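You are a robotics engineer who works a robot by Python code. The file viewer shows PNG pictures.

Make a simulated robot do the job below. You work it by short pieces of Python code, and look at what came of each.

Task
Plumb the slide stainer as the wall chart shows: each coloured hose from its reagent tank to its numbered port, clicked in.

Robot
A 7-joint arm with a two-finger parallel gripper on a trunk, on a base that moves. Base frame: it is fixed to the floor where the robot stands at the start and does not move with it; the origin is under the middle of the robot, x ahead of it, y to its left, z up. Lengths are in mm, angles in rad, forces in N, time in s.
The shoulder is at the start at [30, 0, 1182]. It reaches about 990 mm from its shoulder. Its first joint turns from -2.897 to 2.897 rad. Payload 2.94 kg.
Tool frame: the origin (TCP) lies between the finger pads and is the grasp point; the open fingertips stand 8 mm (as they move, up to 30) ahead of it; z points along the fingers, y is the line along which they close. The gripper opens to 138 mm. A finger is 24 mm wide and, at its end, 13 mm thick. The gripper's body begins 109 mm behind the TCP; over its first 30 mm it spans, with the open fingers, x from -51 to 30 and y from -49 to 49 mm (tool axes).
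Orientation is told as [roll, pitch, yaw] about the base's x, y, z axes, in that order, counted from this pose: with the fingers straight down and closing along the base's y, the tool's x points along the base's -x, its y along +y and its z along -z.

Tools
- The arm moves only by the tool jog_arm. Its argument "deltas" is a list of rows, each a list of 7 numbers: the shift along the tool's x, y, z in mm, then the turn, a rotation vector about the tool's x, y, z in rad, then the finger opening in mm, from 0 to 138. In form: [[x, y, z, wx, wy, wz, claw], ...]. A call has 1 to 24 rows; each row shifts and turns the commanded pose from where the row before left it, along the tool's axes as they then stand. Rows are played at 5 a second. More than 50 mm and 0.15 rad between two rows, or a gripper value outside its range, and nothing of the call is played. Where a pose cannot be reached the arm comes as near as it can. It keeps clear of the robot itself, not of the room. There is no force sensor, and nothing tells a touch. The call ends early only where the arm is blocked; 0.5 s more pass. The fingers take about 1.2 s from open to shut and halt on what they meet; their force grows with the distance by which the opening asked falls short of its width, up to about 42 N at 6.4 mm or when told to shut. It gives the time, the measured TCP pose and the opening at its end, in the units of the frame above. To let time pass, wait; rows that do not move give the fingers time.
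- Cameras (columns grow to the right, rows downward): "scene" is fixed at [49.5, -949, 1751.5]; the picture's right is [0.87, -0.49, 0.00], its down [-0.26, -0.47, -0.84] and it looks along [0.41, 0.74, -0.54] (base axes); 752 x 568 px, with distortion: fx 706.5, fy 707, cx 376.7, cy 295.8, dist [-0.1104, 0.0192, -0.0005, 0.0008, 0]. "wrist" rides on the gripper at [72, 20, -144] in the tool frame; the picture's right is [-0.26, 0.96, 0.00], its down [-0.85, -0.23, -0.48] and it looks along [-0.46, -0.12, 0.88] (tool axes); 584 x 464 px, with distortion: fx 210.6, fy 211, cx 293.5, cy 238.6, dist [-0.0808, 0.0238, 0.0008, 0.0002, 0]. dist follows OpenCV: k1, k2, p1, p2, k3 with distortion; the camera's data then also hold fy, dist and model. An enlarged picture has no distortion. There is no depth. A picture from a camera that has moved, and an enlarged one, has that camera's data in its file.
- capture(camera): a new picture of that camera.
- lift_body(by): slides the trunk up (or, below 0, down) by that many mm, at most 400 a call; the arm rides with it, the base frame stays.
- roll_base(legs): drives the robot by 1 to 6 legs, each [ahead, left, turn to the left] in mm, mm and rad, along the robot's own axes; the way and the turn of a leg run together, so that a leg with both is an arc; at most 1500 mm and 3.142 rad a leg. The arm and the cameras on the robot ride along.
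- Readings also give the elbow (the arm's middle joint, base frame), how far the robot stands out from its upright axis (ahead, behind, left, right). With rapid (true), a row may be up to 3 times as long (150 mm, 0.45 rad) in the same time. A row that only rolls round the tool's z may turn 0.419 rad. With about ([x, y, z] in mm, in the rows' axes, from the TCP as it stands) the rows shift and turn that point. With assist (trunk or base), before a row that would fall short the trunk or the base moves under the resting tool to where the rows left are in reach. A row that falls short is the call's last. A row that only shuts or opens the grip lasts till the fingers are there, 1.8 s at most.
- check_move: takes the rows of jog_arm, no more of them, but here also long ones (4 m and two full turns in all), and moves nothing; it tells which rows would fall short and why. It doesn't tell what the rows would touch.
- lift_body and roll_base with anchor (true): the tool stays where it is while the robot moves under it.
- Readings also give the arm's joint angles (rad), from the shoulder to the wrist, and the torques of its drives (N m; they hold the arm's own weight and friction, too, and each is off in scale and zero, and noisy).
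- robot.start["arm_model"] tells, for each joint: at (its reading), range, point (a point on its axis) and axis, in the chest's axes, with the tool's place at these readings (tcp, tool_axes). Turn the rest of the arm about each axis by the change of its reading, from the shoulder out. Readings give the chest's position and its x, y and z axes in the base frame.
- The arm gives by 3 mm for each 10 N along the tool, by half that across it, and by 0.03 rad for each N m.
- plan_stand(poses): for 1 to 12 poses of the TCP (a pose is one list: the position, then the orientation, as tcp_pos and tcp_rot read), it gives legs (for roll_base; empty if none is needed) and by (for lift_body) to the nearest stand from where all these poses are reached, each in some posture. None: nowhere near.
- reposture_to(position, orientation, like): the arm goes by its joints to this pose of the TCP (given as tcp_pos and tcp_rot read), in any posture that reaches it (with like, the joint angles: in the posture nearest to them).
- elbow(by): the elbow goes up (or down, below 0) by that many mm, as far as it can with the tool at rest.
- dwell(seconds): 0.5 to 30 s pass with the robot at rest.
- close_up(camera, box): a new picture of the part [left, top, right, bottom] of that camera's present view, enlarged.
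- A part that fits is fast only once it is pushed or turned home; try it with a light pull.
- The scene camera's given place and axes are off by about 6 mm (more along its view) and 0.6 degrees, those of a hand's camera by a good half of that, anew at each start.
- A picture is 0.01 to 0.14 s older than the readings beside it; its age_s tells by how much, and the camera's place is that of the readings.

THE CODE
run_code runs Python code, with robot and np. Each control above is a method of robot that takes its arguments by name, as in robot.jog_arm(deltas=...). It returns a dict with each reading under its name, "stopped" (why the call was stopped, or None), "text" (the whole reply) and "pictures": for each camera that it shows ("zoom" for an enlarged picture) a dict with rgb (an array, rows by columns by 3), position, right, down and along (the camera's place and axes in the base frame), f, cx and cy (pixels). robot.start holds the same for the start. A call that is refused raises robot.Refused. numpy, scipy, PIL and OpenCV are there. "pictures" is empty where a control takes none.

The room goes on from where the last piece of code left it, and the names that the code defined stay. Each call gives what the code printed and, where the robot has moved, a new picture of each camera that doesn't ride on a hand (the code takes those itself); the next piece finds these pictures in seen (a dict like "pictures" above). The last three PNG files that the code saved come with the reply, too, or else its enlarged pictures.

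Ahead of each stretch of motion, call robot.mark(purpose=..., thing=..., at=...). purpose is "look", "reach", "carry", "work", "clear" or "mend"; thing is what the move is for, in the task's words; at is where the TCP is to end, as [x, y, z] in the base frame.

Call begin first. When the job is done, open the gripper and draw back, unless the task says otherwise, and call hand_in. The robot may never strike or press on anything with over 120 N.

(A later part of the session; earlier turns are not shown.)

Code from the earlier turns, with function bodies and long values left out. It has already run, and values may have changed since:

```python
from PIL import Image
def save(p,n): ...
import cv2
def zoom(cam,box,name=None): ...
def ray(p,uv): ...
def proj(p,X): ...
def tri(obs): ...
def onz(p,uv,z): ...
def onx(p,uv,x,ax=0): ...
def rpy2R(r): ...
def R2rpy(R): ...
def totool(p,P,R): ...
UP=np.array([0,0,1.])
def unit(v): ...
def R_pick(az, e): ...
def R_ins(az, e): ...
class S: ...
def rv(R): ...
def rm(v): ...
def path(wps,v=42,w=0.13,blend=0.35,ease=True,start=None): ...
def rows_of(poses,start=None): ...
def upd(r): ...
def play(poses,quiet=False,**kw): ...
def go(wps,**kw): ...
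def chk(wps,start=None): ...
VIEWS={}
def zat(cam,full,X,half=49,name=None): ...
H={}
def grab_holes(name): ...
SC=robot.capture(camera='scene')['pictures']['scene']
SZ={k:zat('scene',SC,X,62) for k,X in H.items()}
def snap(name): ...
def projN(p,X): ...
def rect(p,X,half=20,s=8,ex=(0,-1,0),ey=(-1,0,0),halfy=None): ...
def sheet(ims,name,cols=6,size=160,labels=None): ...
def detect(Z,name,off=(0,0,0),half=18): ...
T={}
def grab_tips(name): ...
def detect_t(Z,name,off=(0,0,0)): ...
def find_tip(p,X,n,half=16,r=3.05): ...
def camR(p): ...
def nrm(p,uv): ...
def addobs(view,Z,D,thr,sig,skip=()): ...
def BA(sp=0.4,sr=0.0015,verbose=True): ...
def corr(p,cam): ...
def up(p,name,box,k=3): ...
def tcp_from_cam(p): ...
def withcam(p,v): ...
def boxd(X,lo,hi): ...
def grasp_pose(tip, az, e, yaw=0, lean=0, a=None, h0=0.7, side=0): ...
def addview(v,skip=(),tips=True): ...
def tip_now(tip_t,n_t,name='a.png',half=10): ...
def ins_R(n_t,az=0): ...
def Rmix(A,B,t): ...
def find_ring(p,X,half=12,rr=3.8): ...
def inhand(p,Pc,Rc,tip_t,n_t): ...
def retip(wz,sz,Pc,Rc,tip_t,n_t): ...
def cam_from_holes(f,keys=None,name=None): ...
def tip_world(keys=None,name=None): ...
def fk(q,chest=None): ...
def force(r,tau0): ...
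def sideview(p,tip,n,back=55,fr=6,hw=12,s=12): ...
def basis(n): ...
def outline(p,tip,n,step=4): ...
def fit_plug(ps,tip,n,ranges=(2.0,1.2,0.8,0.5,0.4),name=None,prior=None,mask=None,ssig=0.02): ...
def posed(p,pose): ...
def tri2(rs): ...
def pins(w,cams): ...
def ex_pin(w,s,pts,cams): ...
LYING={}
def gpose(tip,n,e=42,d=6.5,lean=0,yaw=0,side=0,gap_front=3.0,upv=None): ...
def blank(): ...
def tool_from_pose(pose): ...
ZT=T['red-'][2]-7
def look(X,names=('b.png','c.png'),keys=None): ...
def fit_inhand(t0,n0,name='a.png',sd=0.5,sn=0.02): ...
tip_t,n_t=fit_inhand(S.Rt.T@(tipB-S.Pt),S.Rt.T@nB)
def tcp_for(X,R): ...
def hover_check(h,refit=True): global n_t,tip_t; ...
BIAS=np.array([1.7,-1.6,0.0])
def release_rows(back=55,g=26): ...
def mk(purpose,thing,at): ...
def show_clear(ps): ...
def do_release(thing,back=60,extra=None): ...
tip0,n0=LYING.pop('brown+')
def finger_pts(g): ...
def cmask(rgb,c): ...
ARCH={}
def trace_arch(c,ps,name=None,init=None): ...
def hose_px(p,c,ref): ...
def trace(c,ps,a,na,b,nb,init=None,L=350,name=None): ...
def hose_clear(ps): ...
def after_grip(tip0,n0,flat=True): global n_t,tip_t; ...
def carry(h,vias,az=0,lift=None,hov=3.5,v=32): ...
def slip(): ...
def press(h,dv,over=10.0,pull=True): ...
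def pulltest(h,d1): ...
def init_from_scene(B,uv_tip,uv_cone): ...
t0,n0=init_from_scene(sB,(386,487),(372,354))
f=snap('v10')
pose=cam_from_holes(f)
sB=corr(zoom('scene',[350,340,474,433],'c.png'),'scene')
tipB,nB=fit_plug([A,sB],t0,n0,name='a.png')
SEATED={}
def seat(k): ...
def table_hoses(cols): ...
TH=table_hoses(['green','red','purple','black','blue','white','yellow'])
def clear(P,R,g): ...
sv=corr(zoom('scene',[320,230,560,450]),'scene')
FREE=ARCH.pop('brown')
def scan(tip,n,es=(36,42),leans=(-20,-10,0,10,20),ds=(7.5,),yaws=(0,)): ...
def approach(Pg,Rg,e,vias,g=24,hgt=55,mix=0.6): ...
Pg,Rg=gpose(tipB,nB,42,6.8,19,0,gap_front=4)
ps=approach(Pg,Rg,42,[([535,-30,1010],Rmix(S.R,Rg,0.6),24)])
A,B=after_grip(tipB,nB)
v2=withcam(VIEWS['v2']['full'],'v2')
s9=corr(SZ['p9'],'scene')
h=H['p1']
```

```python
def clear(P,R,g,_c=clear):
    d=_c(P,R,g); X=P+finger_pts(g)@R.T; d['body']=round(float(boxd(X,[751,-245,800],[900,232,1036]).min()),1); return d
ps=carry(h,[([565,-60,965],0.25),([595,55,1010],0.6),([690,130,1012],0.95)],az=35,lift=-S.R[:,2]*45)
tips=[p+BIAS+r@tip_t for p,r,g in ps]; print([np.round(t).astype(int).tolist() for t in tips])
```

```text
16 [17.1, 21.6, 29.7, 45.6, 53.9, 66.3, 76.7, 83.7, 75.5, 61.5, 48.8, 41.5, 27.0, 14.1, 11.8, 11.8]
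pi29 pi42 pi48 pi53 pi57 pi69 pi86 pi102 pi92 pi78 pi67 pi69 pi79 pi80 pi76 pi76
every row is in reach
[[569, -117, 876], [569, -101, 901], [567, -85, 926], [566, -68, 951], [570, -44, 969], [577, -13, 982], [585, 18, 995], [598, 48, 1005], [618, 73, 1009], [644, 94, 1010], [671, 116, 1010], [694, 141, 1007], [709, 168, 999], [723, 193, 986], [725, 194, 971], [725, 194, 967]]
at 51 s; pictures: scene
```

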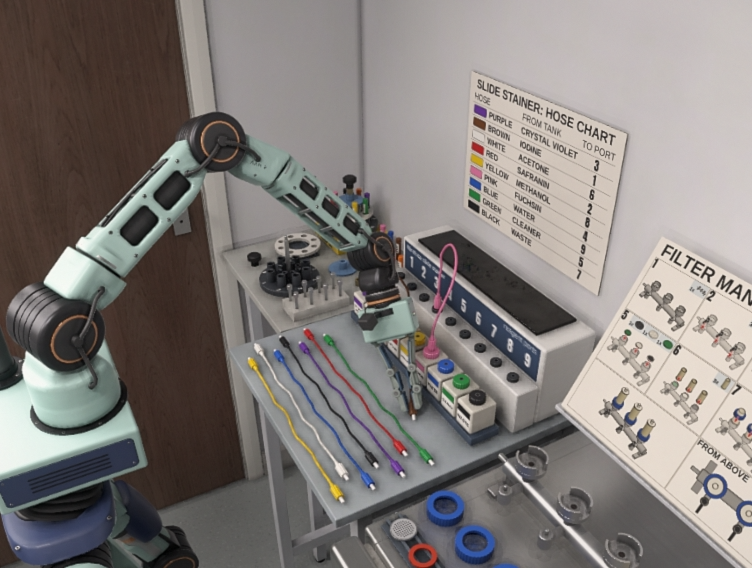

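```python
ps=carry(h,[([565,-60,965],0.25),([605,45,1010],0.6),([705,105,1012],0.92)],az=35,lift=-S.R[:,2]*45,v=28)
tips=[p+BIAS+r@tip_t for p,r,g in ps]; print([np.round(t).astype(int).tolist() for t in tips])
mk('carry','brown hose',S.at); play(ps); dv=hover_check(h); zoom('scene',[320,190,500,330],'a.png')
```

```text
18 [15.3, 19.5, 27.0, 37.1, 48.8, 54.8, 66.9, 76.5, 80.9, 78.2, 66.1, 48.5, 30.8, 23.0, 18.2, 13.3, 11.8, 11.8]
pi27 pi40 pi47 pi50 pi54 pi57 pi67 pi79 pi91 pi75 pi56 pi43 pi45 pi60 pi73 pi80 pi76 pi76
every row is in reach
[[569, -118, 874], [569, -105, 896], [568, -91, 918], [566, -77, 939], [568, -59, 959], [574, -36, 974], [584, -9, 986], [595, 17, 997], [611, 42, 1006], [634, 62, 1010], [660, 78, 1010], [686, 95, 1011], [705, 118, 1008], [713, 144, 1002], [718, 170, 995], [723, 194, 984], [725, 194, 971], [725, 194, 967]]
t 55.4 tcp [ 707.9  182.2 1010.3] err [ 2.   -0.85  0.08] rot err [-0.01  0.21 -0.22] gap 12.3 q [0.101, 0.738, 0.346, 1.637, 0.684, 0.187, -1.159]
plug tip [13.07 -0.12 46.4 ] n [ 0.67 -0.01  0.74] az -1.1 el 47.9 pts [74] med 0.1 scale/dil [-0.08 -0.2 ]
in hand: shift [ 0.03 -0.75 -0.09] e 42.2 -> 42.1
holes used ['purple', 'white', 'p2', 'p3'] corr [ 0.7  -1.33  0.16 -0.75 -0.21  0.3 ] rms 0.03
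true-cmd [ 2.68 -2.72  0.62] [-0.02  0.07 -0.37]
tip-hole [ 1.13 -1.57  4.14] axis [  0.21  -0.21 -57.3 ]
at 56 s; pictures: scene, b.png, c.png, a.png
```

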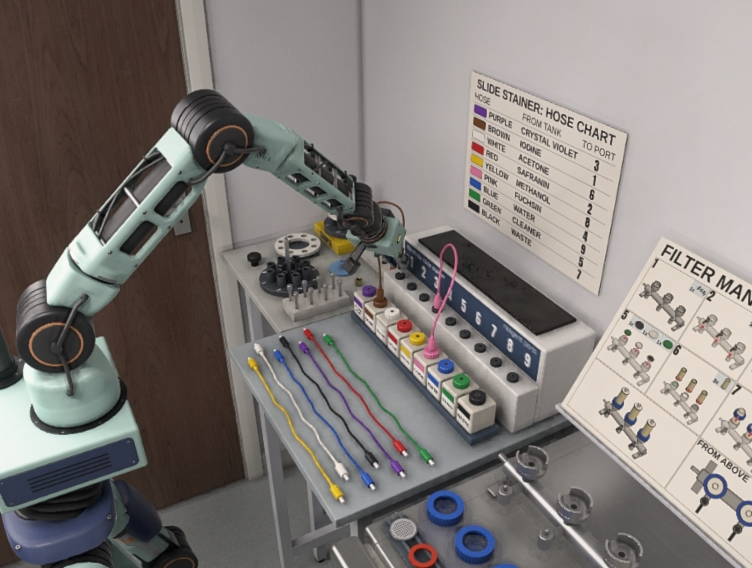

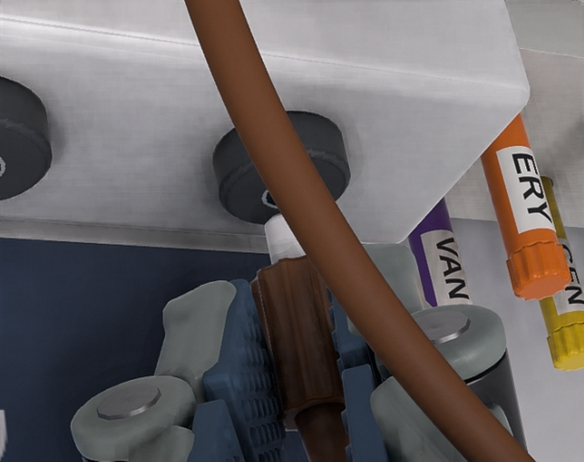

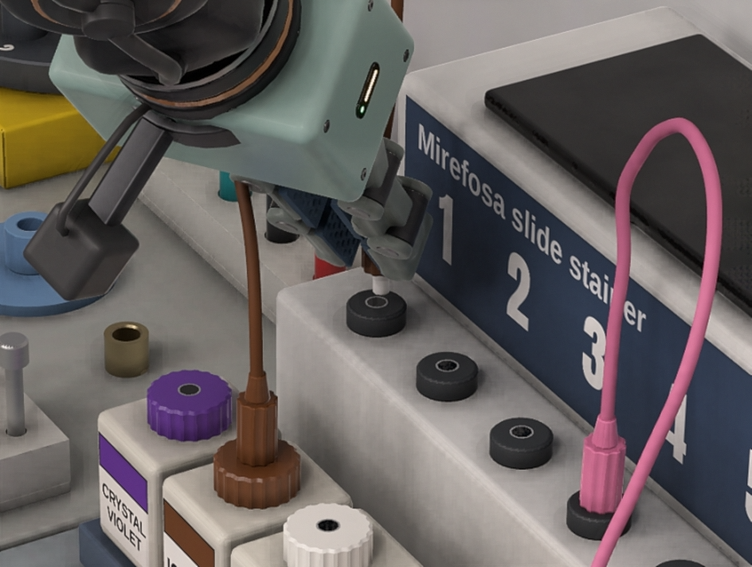

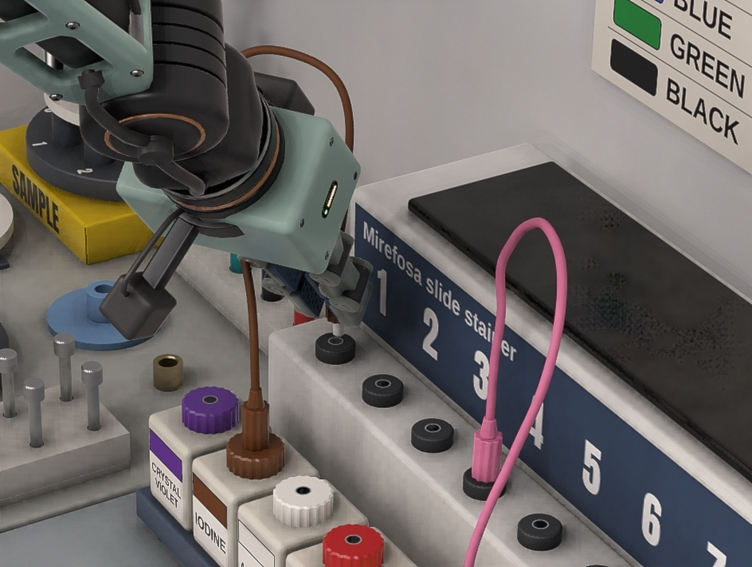

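```python
tip_t=np.array([13.04,0.22,46.49]); n_t=unit([0.672,-0.005,0.741])
def scene_check(h,name='a.png'):
    X=S.Pt+S.Rt@tip_t; B=S.B; a=find_tip(B,X+UP*3,-UP,8); d=find_ring(B,h,8)
    print('pred tip-hole',X-h,'| scene sees tip off by',a['Y']-X-UP*3,'score',round(a['score']),'| hole off',d['Y']-h,round(d['score']))
    im,G=rect(B,X,12,16,unit(np.cross(unit(X-B['position']),UP)),-UP); c=192; cv2.line(im,(c,0),(c,384),(0,255,0),1); cv2.line(im,(c-30,c),(c+30,c),(0,255,0),1); Image.fromarray(im).save(name)
scene_check(h)
```

```text
pred tip-hole [ 1.01 -1.25  4.09] | scene sees tip off by [-0.14  0.01 -0.11] score 50 | hole off [0.   0.11 0.  ] 49
at 56 s; pictures: a.png
```

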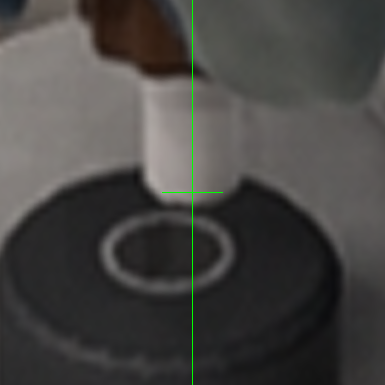

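```python
dv=np.array([0.6,-1.5,4.1]); mk('work','brown hose',S.at); ok=press(h,dv)
```

```text
t 57.0 tcp [706.9 184.  995.6] err [ 1.6  -0.55 10.98] rot err [ 0.36 -0.78 -0.34] gap 12.3 q [0.157, 0.789, 0.426, 1.649, 0.681, 0.117, -1.206]
holes used ['purple', 'white', 'p2', 'p3'] corr [ 0.46  0.62  0.55 -0.03 -0.14 -0.19] rms 0.02
true-cmd [ 2.26 -3.01 10.3 ] [ 0.38 -0.79 -0.35]
slip along -0.1 across 0.0 (match 0.59)
pressed: tip-hole [  0.63   0.26 -11.35] F [  4.28   1.64 -18.03]
t 57.7 tcp [708.  183.1 996.6] err [ 2.7  -1.45 -1.82] rot err [-0.01  0.36 -0.2 ] gap 12.3 q [0.12, 0.77, 0.375, 1.639, 0.677, 0.157, -1.171]
holes used ['purple', 'white', 'p2', 'p3'] corr [ 0.36 -0.28 -0.39 -0.12 -0.11  1.08] rms 0.04
true-cmd [ 2.99 -2.75 -2.98] [-0.13  0.33 -0.34]
slip along -0.1 across 0.0 (match 0.60)
pulled: tip-hole [  0.52   0.15 -11.29] F [-3.39 -1.34  7.04]
HOLDS
at 58 s; pictures: scene, b.png, c.png
```

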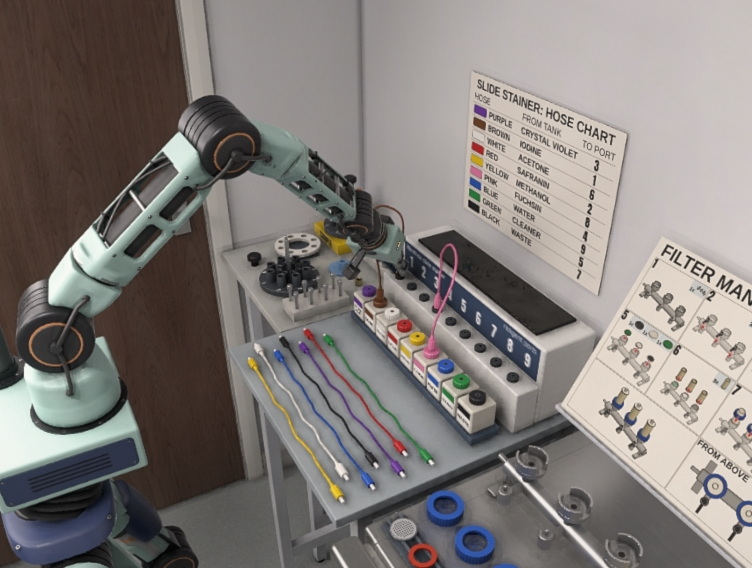

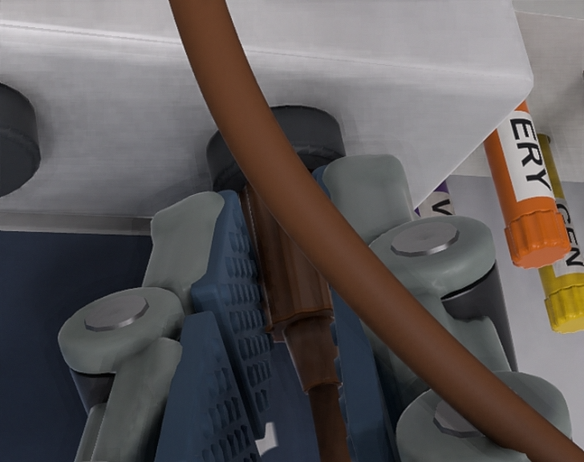

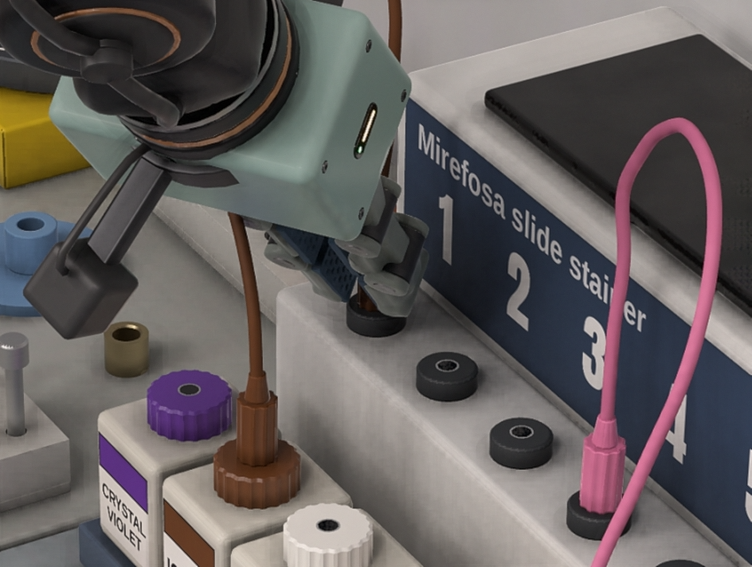

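```python
seat('p1'); R_=S.R.copy(); P_=S.P.copy()
Rn=ins_R(n_t,15)
do_release('brown hose',back=45,extra=[(P_-R_[:,2]*105-R_[:,1]*28,R_,26),([570,60,1085],Rn,24)])
f=snap('v11'); sv=corr(zoom('scene',[320,190,560,410]),'scene')
X=trace_arch('brown',[sv,corr(f,'wrist')],'a.png')
```

```text
t 60.2 tcp [ 572.7   59.4 1085.7] err [ 2.7 -0.6  0.7] rot err [ 0.18  0.2  -0.04] gap 24.3 q [0.557, 0.255, 0.648, 2.21, 0.96, 0.017, -1.192]
brown len 345 [[650, 148, 981], [655, 159, 1015], [663, 182, 1043], [666, 209, 1066], [674, 234, 1091], [701, 243, 1113], [734, 234, 1108], [749, 216, 1082], [740, 204, 1049], [728, 196, 1015]]
at 60 s; pictures: scene, a.png
```

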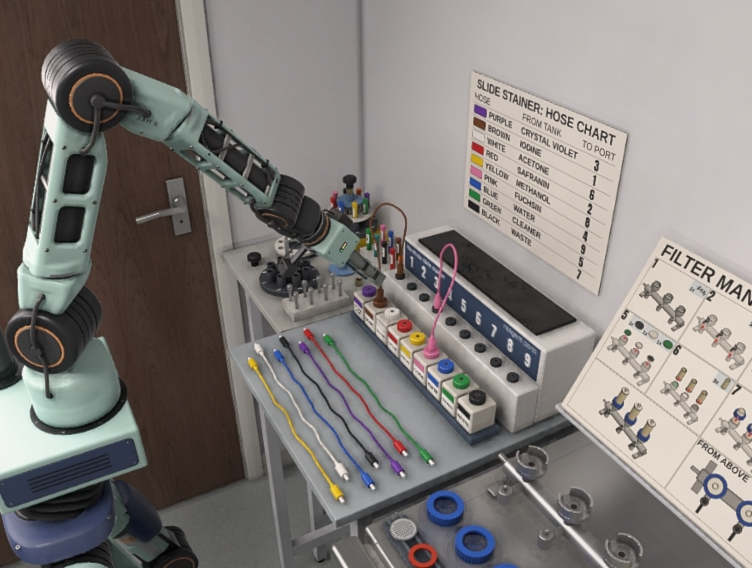

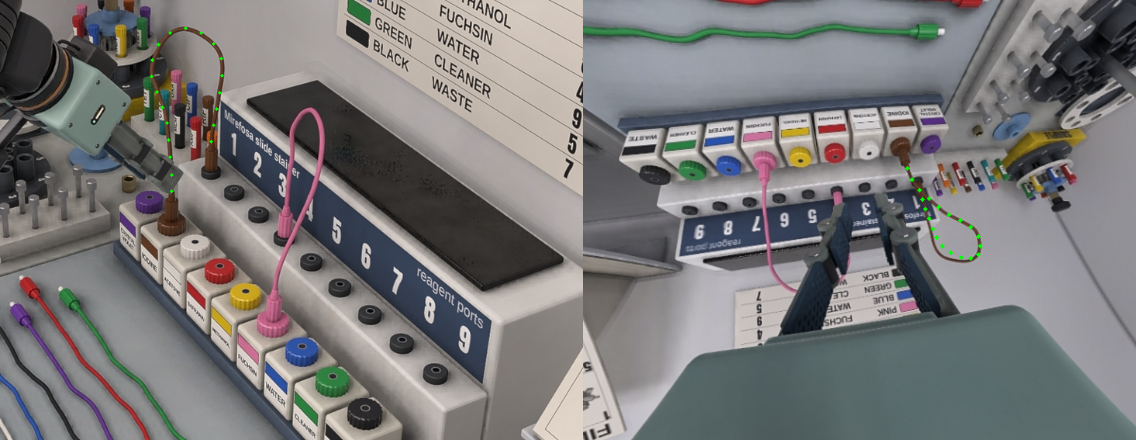

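```python
BIAS=np.array([1.8,-1.9,0.2])
def first_end(c,end,vias,e=44):
    global tip0,n0
    tip0,n0=LYING.pop(c+end); LYING.pop(c+('+' if end=='-' else '-'),None); TH.pop(c,None)
    Pg,Rg=gpose(tip0,n0,e=e,d=5.9,side=1.0 if end=='-' else -1.0,gap_front=3.8); print(clear(Pg,Rg,24))
    ps=approach(Pg,Rg,e,[(X,Rmix(S.R,Rg,t),24) for X,t in vias],mix=0.4); S.at=Pg
    return ps
ps=first_end('green','-',[([540,-90,1020],0.55)])
mk('reach','green hose',S.at); play(ps); A,B=after_grip(tip0,n0)
```

```text
{'table': 1.1, 'tray': 48.1, 'tank': 37.6, 'cap': 46.0, 'shelf': 115.5, 'body': 163.5, 'plugs': 2.3, 'seated': 56.2, 'hoses': 27.6}
22 [99.0, 99.0, 99.0, 91.6, 82.9, 77.3, 75.7, 77.8, 79.9, 75.5, 70.9, 65.4, 61.4, 58.8, 55.1, 43.0, 20.5, 7.4, 4.1, 1.1, 1.1, 1.1]
pi114 pi102 pi90 pi81 pi75 pi72 pi73 pi78 pi85 pi92 pi96 pi89 pi81 pi74 pi69 pi66 pi64 pi62 pi62 pi62 pi62 pi62
every row is in reach
t 65.4 tcp [ 538.3 -196.7  887.9] err [ 1.   -1.24 -0.3 ] rot err [-0.01 -0.04 -0.06] gap 12.5 q [-0.367, 1.014, -0.49, 1.705, -0.661, 0.665, -0.929]
holes used ['green', 'black'] corr [ 1.14  0.23  0.12 -0.04  0.26  0.29] rms 0.03
true-cmd [ 1.25 -1.4   0.84] [-0.06  0.05 -0.19]
plug tip [14.02  0.53 47.08] n [0.7  0.   0.71] az 0.1 el 45.5 pts [93] med 0.1 scale/dil [ 0.17 -0.02]
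in hand: shift [ 0.   -0.1  -0.03] e 43.9 -> 44.5
a 21.0 depth 5.0 front gap 4.2 gap 12.5
at 65 s; pictures: scene, b.png, c.png, a.png
```

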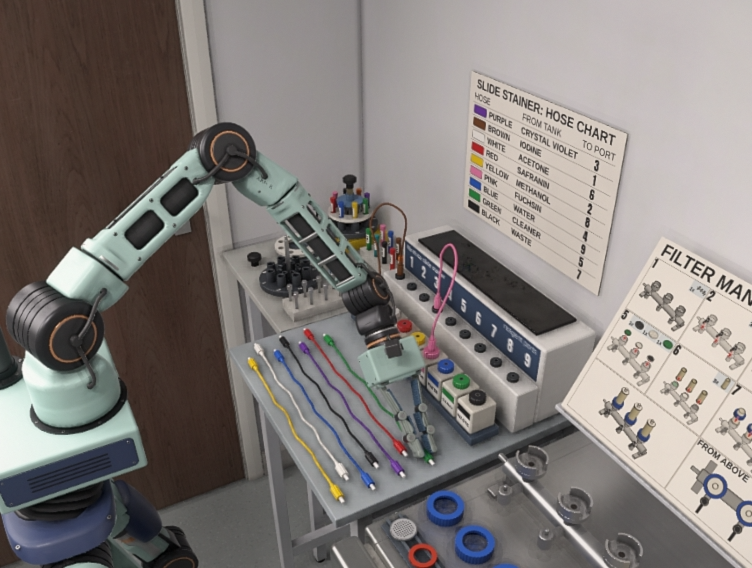

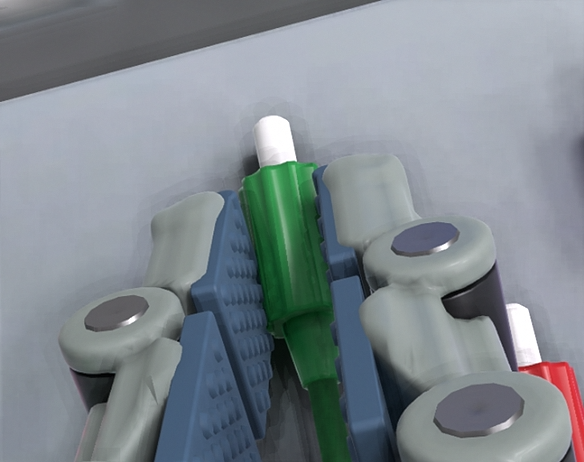

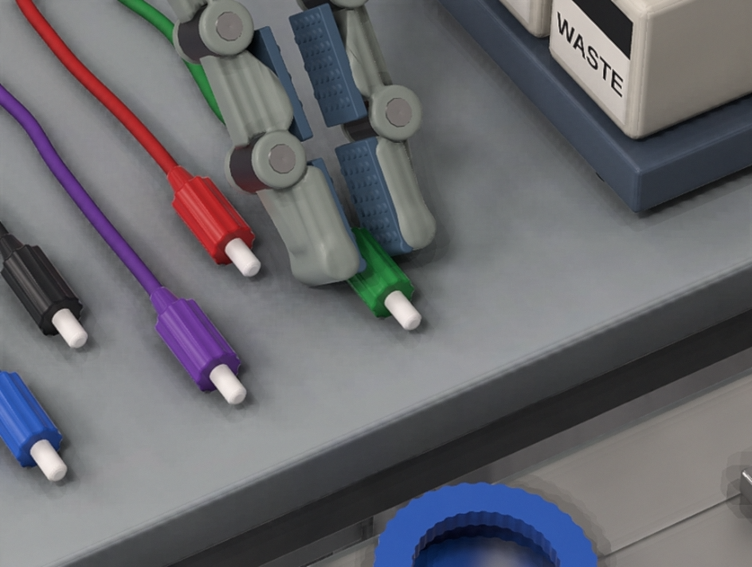

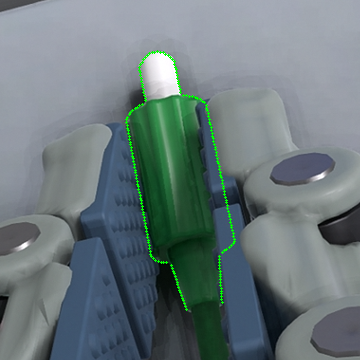

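```python
h=H['green']
ps=carry(h,[([540,-228,960],0.35),([590,-185,995],0.85)])
mk('carry','green hose',S.at); play(ps); dv=hover_check(h)
```

```text
21 [14.2, 37.9, 49.4, 58.6, 62.3, 64.2, 66.3, 68.5, 70.6, 71.2, 71.6, 72.5, 74.3, 76.5, 77.1, 76.4, 70.1, 53.4, 37.5, 22.6, 18.6]
pi63 pi69 pi77 pi88 pi100 pi108 pi116 pi123 pi131 pi139 pi147 pi146 pi139 pi133 pi127 pi120 pi109 pi93 pi77 pi75 pi74
every row is in reach
t 70.0 tcp [ 625.7 -152.6  993.8] err [ 1.04 -1.66 -0.42] rot err [ 0.14  0.12 -0.53] gap 13.0 q [1.007, 0.733, 0.806, 2.033, 0.672, -0.229, -1.243]
plug tip [14.07  0.4  47.06] n [ 0.71 -0.    0.71] az -0.2 el 44.9 pts [93] med 0.12 scale/dil [ 0.18 -0.04]
in hand: shift [ 0.06 -0.23 -0.02] e 44.5 -> 45.1
holes used ['red', 'yellow', 'blue', 'green', 'black', 'p3', 'p5', 'p6', 'p7'] corr [ 1.76 -0.97  0.74  0.72 -0.4   0.04] rms 0.03
true-cmd [ 0.72 -2.62 -0.39] [ 0.08  0.02 -0.54]
tip-hole [-1.14 -1.01  2.88] axis [ -0.6   -0.16 -57.3 ]
at 70 s; pictures: scene, a.png, b.png, c.png
```

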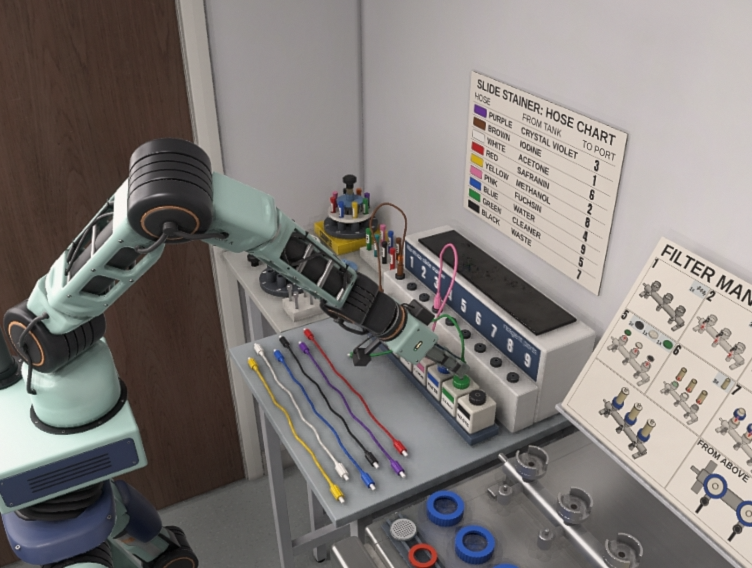

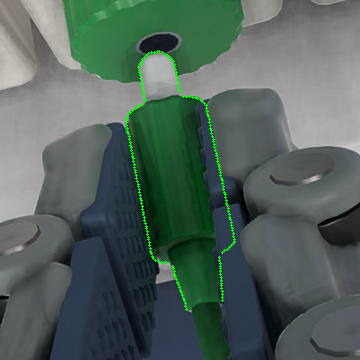

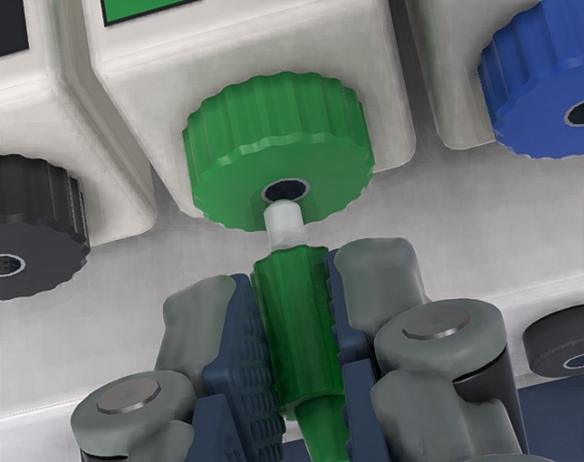

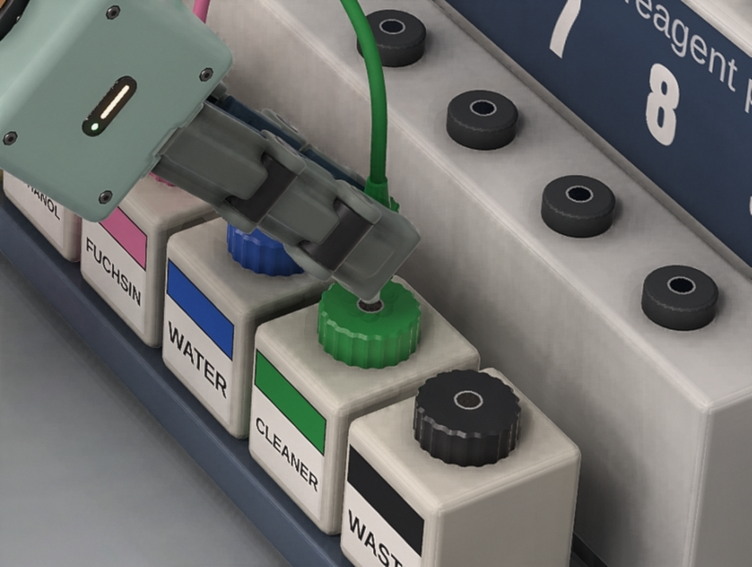

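```python
def debias(dv):
    hd=unit([S.R[0,2],S.R[1,2],0]); return dv-0.55*hd
mk('work','green hose',S.at); ok=press(h,debias(dv))
if ok:
    seat('green'); R_=S.R.copy()
    do_release('green hose',back=55,extra=[([545,-80,1055],R_,26)])
    f=snap('v12'); save(f,'a.png'); pose=cam_from_holes(f); zoom('scene',[280,290,480,440],'b.png'); blank()
```

```text
t 71.5 tcp [ 626.9 -151.6  978.6] err [ 0.55 -1.66  8.77] rot err [-0.19 -0.91 -0.51] gap 13.0 q [1.025, 0.805, 0.833, 2.033, 0.606, -0.291, -1.23]
holes used ['red', 'yellow', 'blue', 'black', 'p2', 'p3', 'p5', 'p6', 'p7'] corr [ 1.17 -0.29  0.13 -1.61  1.16  0.53] rms 0.03
true-cmd [ 0.41 -2.63  9.18] [-0.13 -0.86 -0.48]
slip along -0.1 across 0.0 (match 0.77)
pressed: tip-hole [  0.9   -0.14 -11.46] F [  2.15   0.45 -15.79]
t 72.2 tcp [ 627.5 -151.2  979.2] err [ 1.15 -1.26 -3.31] rot err [ 0.18  0.29 -0.44] gap 13.0 q [0.998, 0.771, 0.801, 2.026, 0.641, -0.251, -1.23]
holes used ['red', 'yellow', 'blue', 'black', 'p2', 'p3', 'p5', 'p6', 'p7'] corr [ 0.53 -1.26  0.12  0.2   0.31 -0.91] rms 0.02
true-cmd [ 1.1  -2.82 -2.96] [ 0.16  0.22 -0.48]
slip along -0.1 across 0.0 (match 0.76)
pulled: tip-hole [  0.78  -0.11 -11.35] F [-2.43 -0.07  5.96]
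HOLDS
t 74.2 tcp [ 547.1  -79.9 1055.2] err [2.1 0.1 0.2] rot err [ 0.02  0.24 -0.65] gap 25.6 q [1.183, 0.422, 1.066, 2.332, 0.752, -0.241, -1.1]
holes used ['purple', 'white', 'red', 'yellow', 'blue', 'black', 'p2', 'p3', 'p5', 'p7', 'p9'] corr [ 0.04 -1.53  0.55  0.12 -0.44 -1.44] rms 0.03
at 74 s; pictures: scene, a.png, b.png, z.png
```

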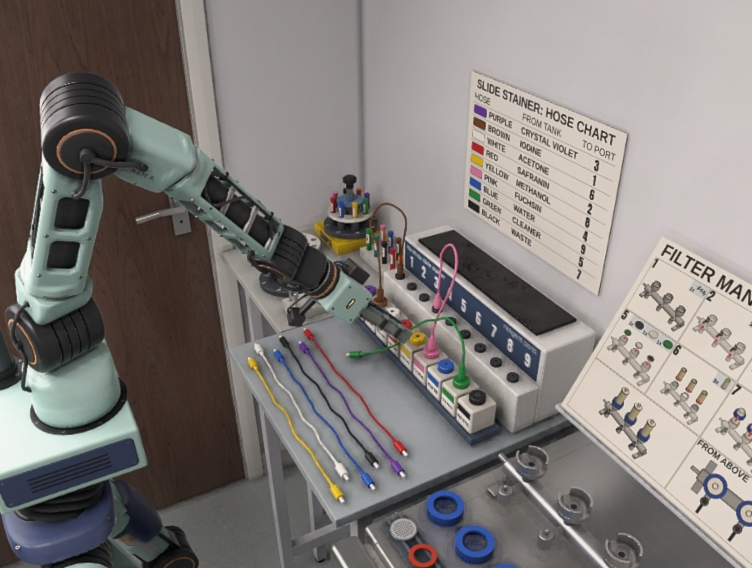

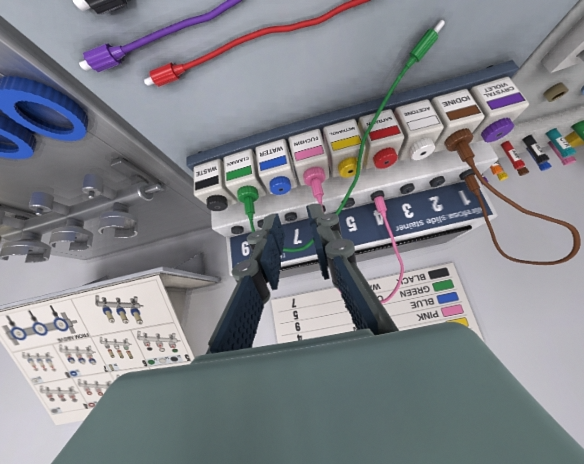

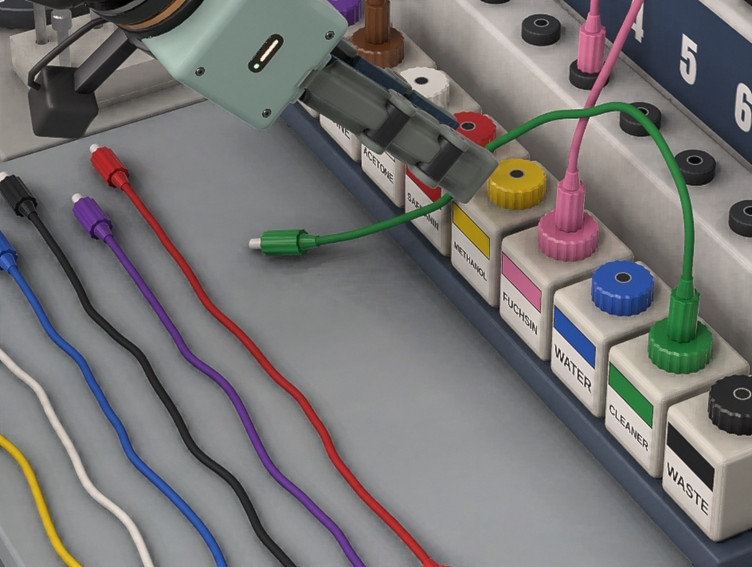

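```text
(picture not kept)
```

```python
def free_plug(c,f,pose,w_tip,w_cone,sp,s_tip,s_cone):
    global tipB,nB,FREE
    F=posed(f,pose); t0,e0=tri([(F,w_tip),(sp,s_tip)]); t1,e1=tri([(F,w_cone),(sp,s_cone)]); print(t0,e0,t1,e1,round(np.linalg.norm(t0-t1),1))
    n0=unit(t0-t1); t0=(t0+t1)/2+22.5*n0
    A=posed(zat('wrist',F,t0-22*n0),pose); B=corr(zat('scene',corr(SC,'scene'),t0-22*n0,62),'scene')
    tipB,nB=fit_plug([A,B],t0,n0,ranges=(3,2,1.5,1,0.6,0.4),name='a.png')
    sv=corr(zoom('scene',[290,200,560,450]),'scene')
    trace(c,[sv,F],H[c]+UP*34,UP,tipB-45*nB,-nB,name='b.png'); FREE=ARCH.pop(c)
sp=corr(zoom('scene',[280,290,480,440]),'scene')
free_plug('green',f,pose,(442,21),(408,65),sp,(249,243),(318,241))
scan(tipB,nB,es=(36,42),leans=(-20,-10,0))
```

```text
[546.64 108.4  866.6 ] [0.1, 0.1] [575.22  80.9  875.34] [0.4, 0.4] 40.6
plug tip [549.8  112.26 862.55] n [-0.54  0.77 -0.35] az 125.0 el -20.5 pts [192, 117] med 0.09 scale/dil [ 0.41  0.02  0.46 -0.03]
green len 346 [[649, -152, 981], [655, -142, 1015], [659, -111, 1034], [659, -76, 1031], [651, -46, 1012], [640, -19, 989], [629, 1, 961], [616, 16, 931], [601, 39, 907], [583, 64, 887]]
36 -20 7.5 0 {'table': 0.3, 'tank': 17.6, 'cap': 14.8} [ 22.  30. -36.]
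36 -10 7.5 0 {'table': 3.1, 'tank': 9.9, 'cap': 13.3} [ 11.  33. -45.]
36 0 7.5 0 {'table': 6.3, 'tray': 21.9, 'tank': 2.7, 'cap': 3.7} [  0.  34. -55.]
42 -20 7.5 0 {'table': 1.0, 'tank': 23.2} [ 21.  25. -39.]
42 -10 7.5 0 {'table': 3.8, 'tank': 14.3, 'cap': 21.0} [ 11.  27. -47.]
42 0 7.5 0 {'table': 6.9, 'tray': 24.1, 'tank': 6.0, 'cap': 10.9} [  0.  28. -55.]
at 74 s; pictures: a.png, b.png
```

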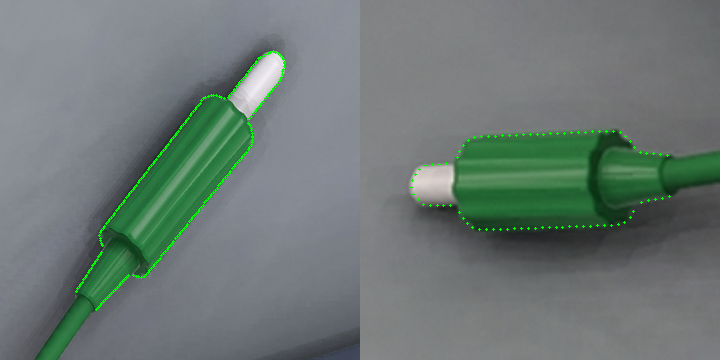

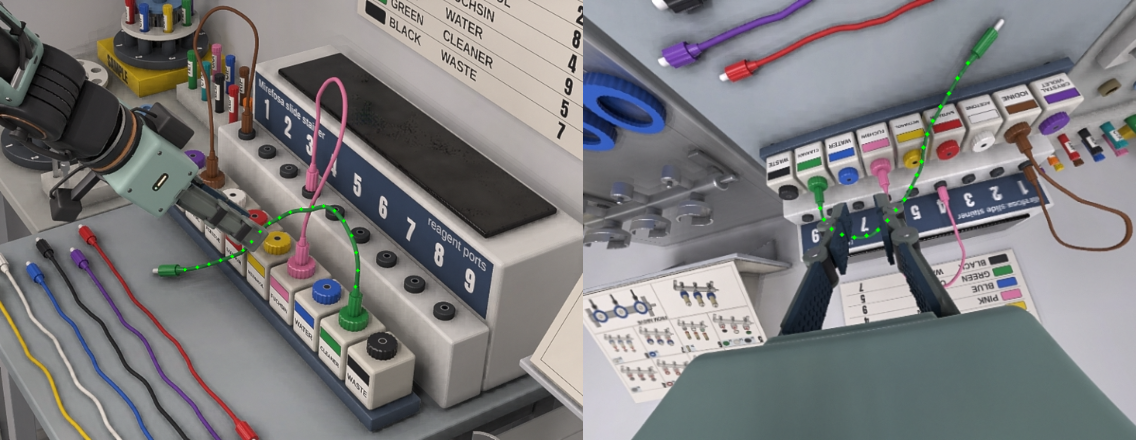

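```python
def second_end(c,vias,e=42,d=7.2,lean=0,yaw=0,side=0,g=24,mix=0.6):
    Pg,Rg=gpose(tipB,nB,e,d,lean,yaw,side,gap_front=4); print(clear(Pg,Rg,g))
    ARCH['free']=FREE
    try: ps=approach(Pg,Rg,e,[(X,Rmix(S.R,Rg,t),g) for X,t in vias],g=g,mix=mix)
    finally: ARCH.pop('free')
    S.at=Pg; return ps
ps=second_end('green',[([530,20,1020],0.6)],lean=-11)
mk('reach','green hose',S.at); play(ps); A,B=after_grip(tipB,nB)
```

```text
{'table': 3.8, 'tray': 29.5, 'tank': 15.4, 'cap': 22.1, 'shelf': 71.6, 'body': 101.9, 'plugs': 81.7, 'seated': 48.5, 'hoses': 28.5}
18 [93.0, 91.1, 91.3, 92.7, 96.6, 94.6, 90.5, 84.8, 75.2, 62.3, 50.9, 41.2, 24.8, 16.4, 7.7, 3.8, 3.8, 4.8]
fr82 fr81 fr80 fr80 fr80 fr81 fr82 fr81 fr77 fr67 fr56 fr44 fr23 fr14 fr13 fr12 fr12 fr7
every row is in reach
t 79.2 tcp [565.8  81.7 896.2] err [ 1.96 -2.    0.08] rot err [ 0.19  0.21 -0.11] gap 12.9 q [-0.141, 0.988, -0.335, 1.415, 0.819, 1.173, 0.284]
holes used ['purple', 'white'] corr [-0.96 -0.15 -0.58 -0.14  0.09  0.33] rms 0.01
true-cmd [ 1.99 -2.41 -0.17] [ 0.14  0.2  -0.29]
plug tip [14.94  0.31 46.03] n [ 0.67 -0.01  0.74] az -0.6 el 47.8 pts [88] med 0.09 scale/dil [ 0.15 -0.03]
in hand: shift [ 0.27 -0.32  0.04] e 41.8 -> 42.2
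a 20.6 depth 7.6 front gap 4.5 gap 12.9
at 79 s; pictures: scene, b.png, c.png, a.png
```

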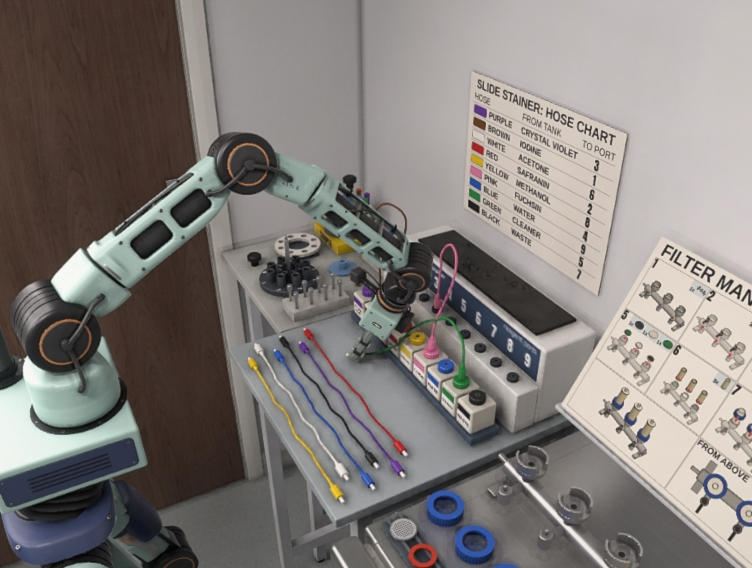

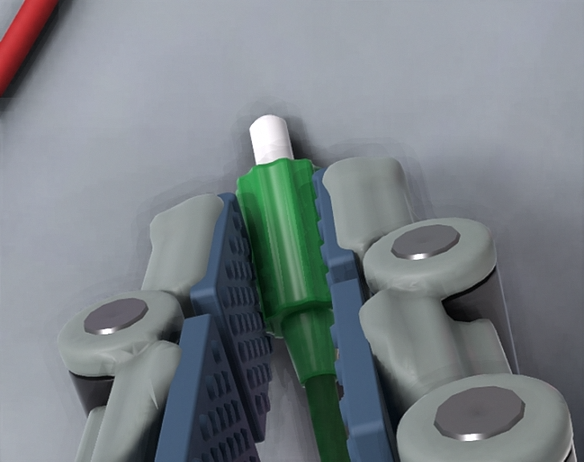

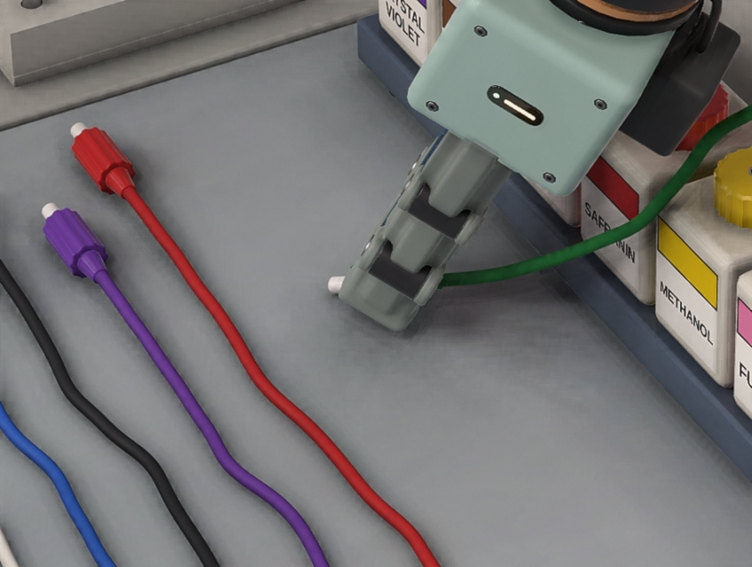

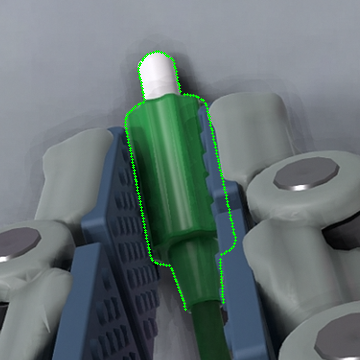

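```python
h=H['p5']
ps=carry(h,[([555,85,965],0.3),([615,15,1000],0.9),([690,-2,992],1.0)],az=-5,lift=-S.R[:,2]*40+[-10,0,5],v=30)
mk('carry','green hose',S.at); play(ps); dv=hover_check(h); zoom('scene',[350,200,550,400],'a.png')
```

```text
17 [18.2, 32.4, 41.4, 47.6, 55.0, 58.3, 60.8, 63.5, 66.6, 70.1, 69.6, 60.2, 46.4, 42.2, 20.7, 18.5, 18.5]
pi41 pi47 pi71 pi89 br93 br95 br98 pi97 pi86 pi76 pi64 pi49 pi38 pi27 pi25 pi24 pi24
every row is in reach
t 83.1 tcp [ 702.9   -4.5 1008.6] err [ 0.87 -1.89 -2.36] rot err [ 0.12  0.24 -0.38] gap 12.9 q [-0.133, 0.628, -0.14, 1.81, 0.431, -0.023, -0.284]
plug tip [14.96  0.38 46.01] n [ 0.68 -0.01  0.73] az -0.8 el 47.0 pts [91] med 0.11 scale/dil [ 0.02 -0.01]
in hand: shift [ 0.01 -0.25 -0.02] e 42.2 -> 43.0
holes used ['white', 'red', 'yellow', 'blue', 'black', 'p2', 'p3', 'p6', 'p8', 'p9'] corr [ 0.59  0.45 -0.3  -0.58 -0.02  0.47] rms 0.02
true-cmd [ 1.46 -3.01 -1.71] [ 0.09  0.13 -0.48]
tip-hole [-0.47 -1.13  1.55] axis [ -0.9    0.06 -57.29]
at 83 s; pictures: scene, b.png, c.png, a.png
```

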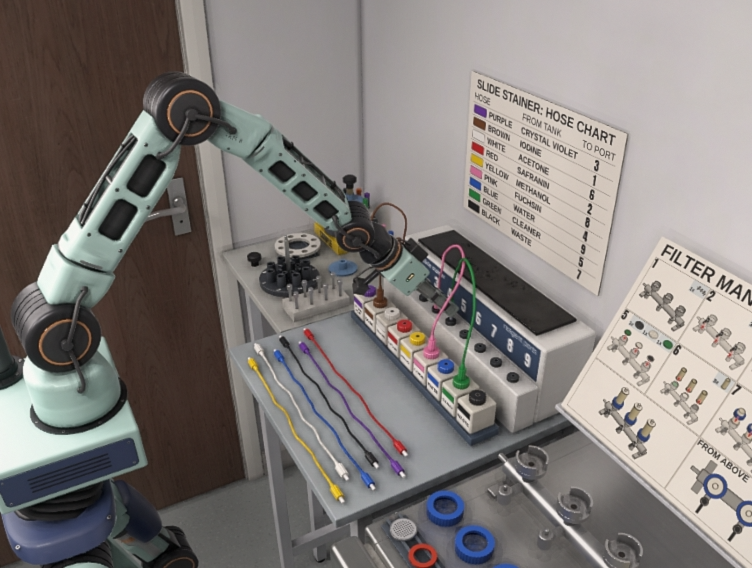

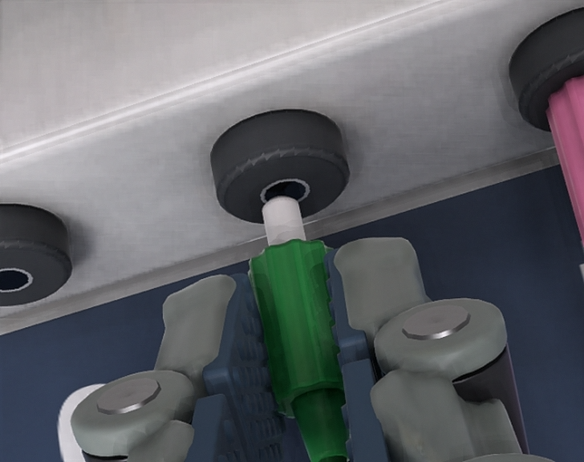

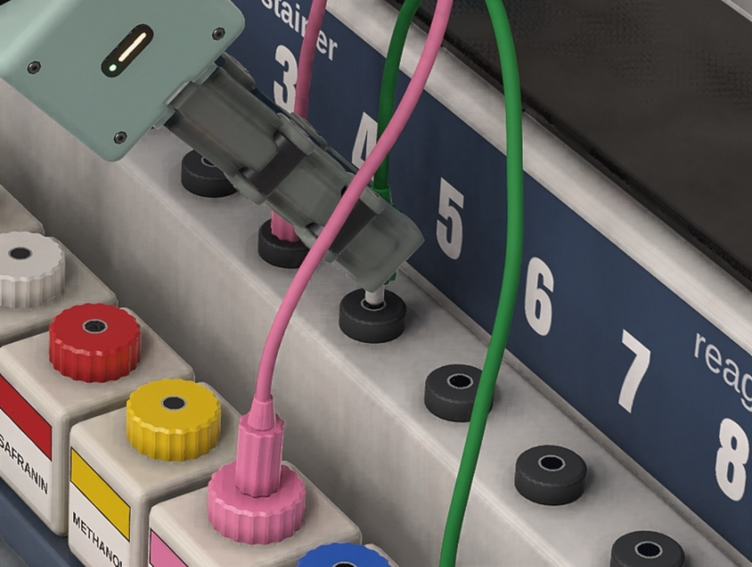

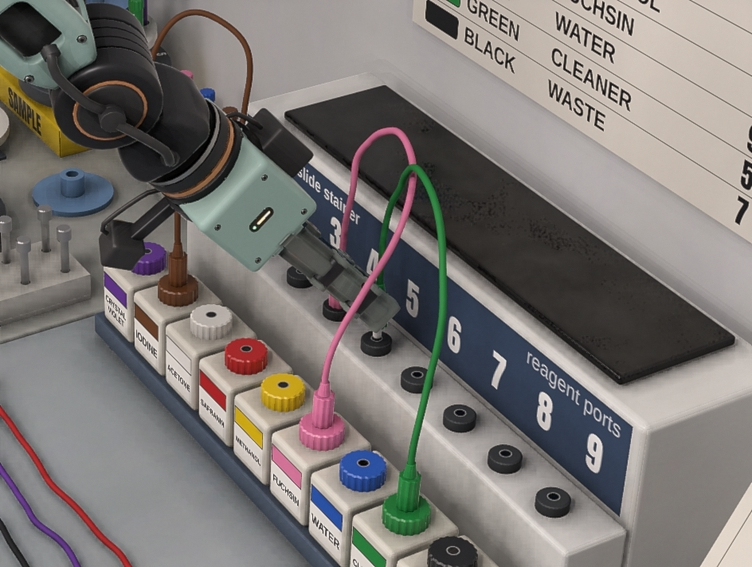

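```python
mk('work','green hose',S.at); ok=press(h,debias(dv))
if ok:
    seat('p5'); R_=S.R.copy(); P_=S.P.copy()
    do_release('green hose',back=60,extra=[([585,0,1085],R_,24)])
    f=snap('v13'); sv=corr(zoom('scene',[320,190,560,410]),'scene'); F=corr(f,'wrist')
    trace_arch('green',[sv,F],'a.png'); trace_arch('pink',[sv,F],'b.png',init=ARCH['pink']); blank()
```

```text
t 84.4 tcp [704.3  -2.5 995.7] err [ 1.25 -0.98  7.79] rot err [ 0.08 -0.62 -0.4 ] gap 12.9 q [-0.103, 0.658, -0.098, 1.813, 0.421, -0.079, -0.283]
holes used ['white', 'red', 'yellow', 'blue', 'black', 'p2', 'p3', 'p6', 'p7', 'p8', 'p9'] corr [-0.16 -0.31 -0.59  0.08  1.66  0.64] rms 0.03
true-cmd [ 1.1  -3.    7.95] [ 0.04 -0.72 -0.53]
slip along -0.1 across 0.0 (match 0.54)
pressed: tip-hole [  0.85  -0.1  -11.42] F [  4.98  -0.99 -14.42]
t 85.0 tcp [704.8  -2.6 996.1] err [ 1.75 -1.08 -3.26] rot err [ 0.07  0.13 -0.42] gap 12.9 q [-0.112, 0.653, -0.112, 1.808, 0.422, -0.052, -0.283]
holes used ['white', 'red', 'yellow', 'blue', 'black', 'p2', 'p3', 'p6', 'p7', 'p8', 'p9'] corr [ 0.42  0.16 -0.34 -0.46 -1.07 -0.61] rms 0.03
true-cmd [ 1.62 -3.09 -3.16] [ 0.14  0.07 -0.48]
slip along -0.1 across 0.0 (match 0.55)
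pulled: tip-hole [  0.76  -0.09 -11.35] F [-2.63 -1.91  2.54]
HOLDS
t 87.2 tcp [ 586.7   -1.1 1083.8] err [ 1.7 -1.1 -1.2] rot err [ 0.23  0.46 -0.36] gap 23.8 q [-0.36, 0.25, -0.358, 2.175, 0.426, 0.005, -0.283]
green len 345 [[649, -152, 981], [656, -150, 1017], [667, -144, 1051], [678, -129, 1082], [691, -106, 1107], [703, -75, 1121], [714, -42, 1114], [722, -21, 1086], [725, -8, 1052], [724, -5, 1016]]
pink len 348 [[649, -52, 981], [656, -55, 1017], [671, -60, 1050], [692, -61, 1081], [714, -46, 1106], [731, -17, 1118], [739, 18, 1114], [736, 43, 1088], [732, 48, 1052], [726, 45, 1016]]
at 87 s; pictures: scene, a.png, b.png, z.png
```

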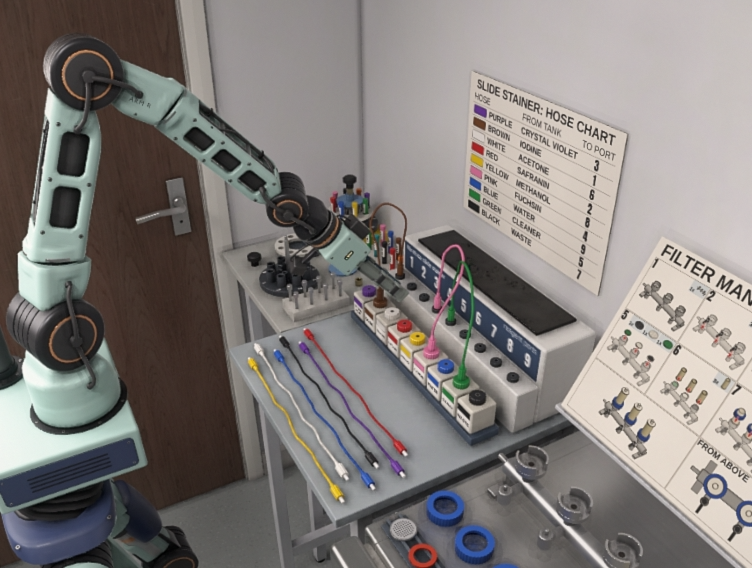

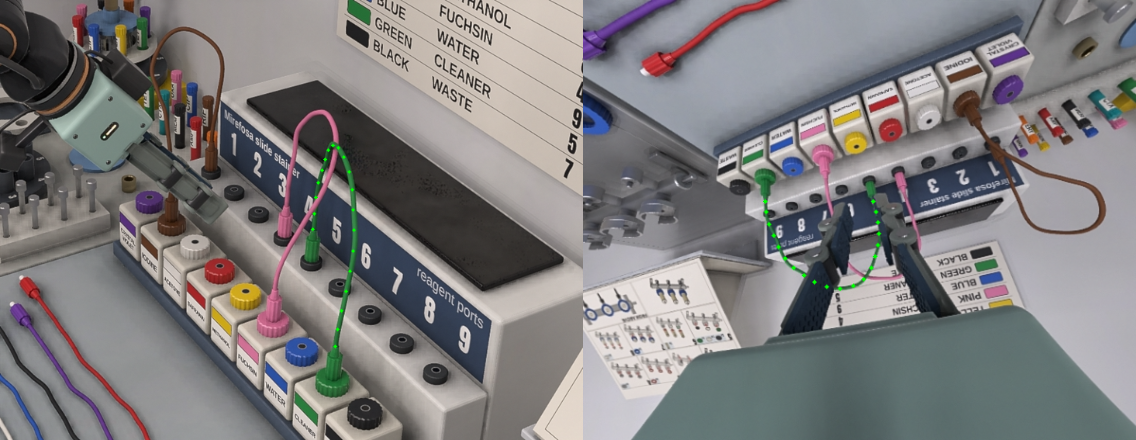

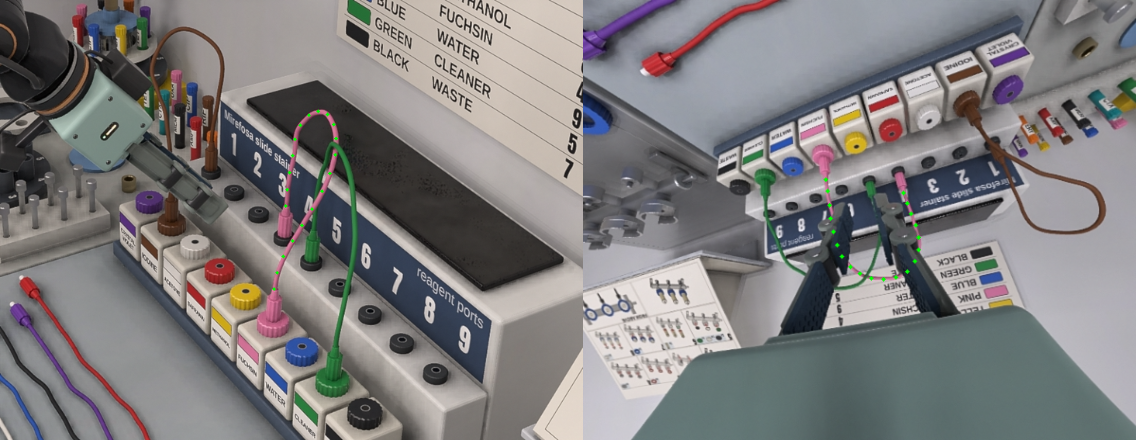

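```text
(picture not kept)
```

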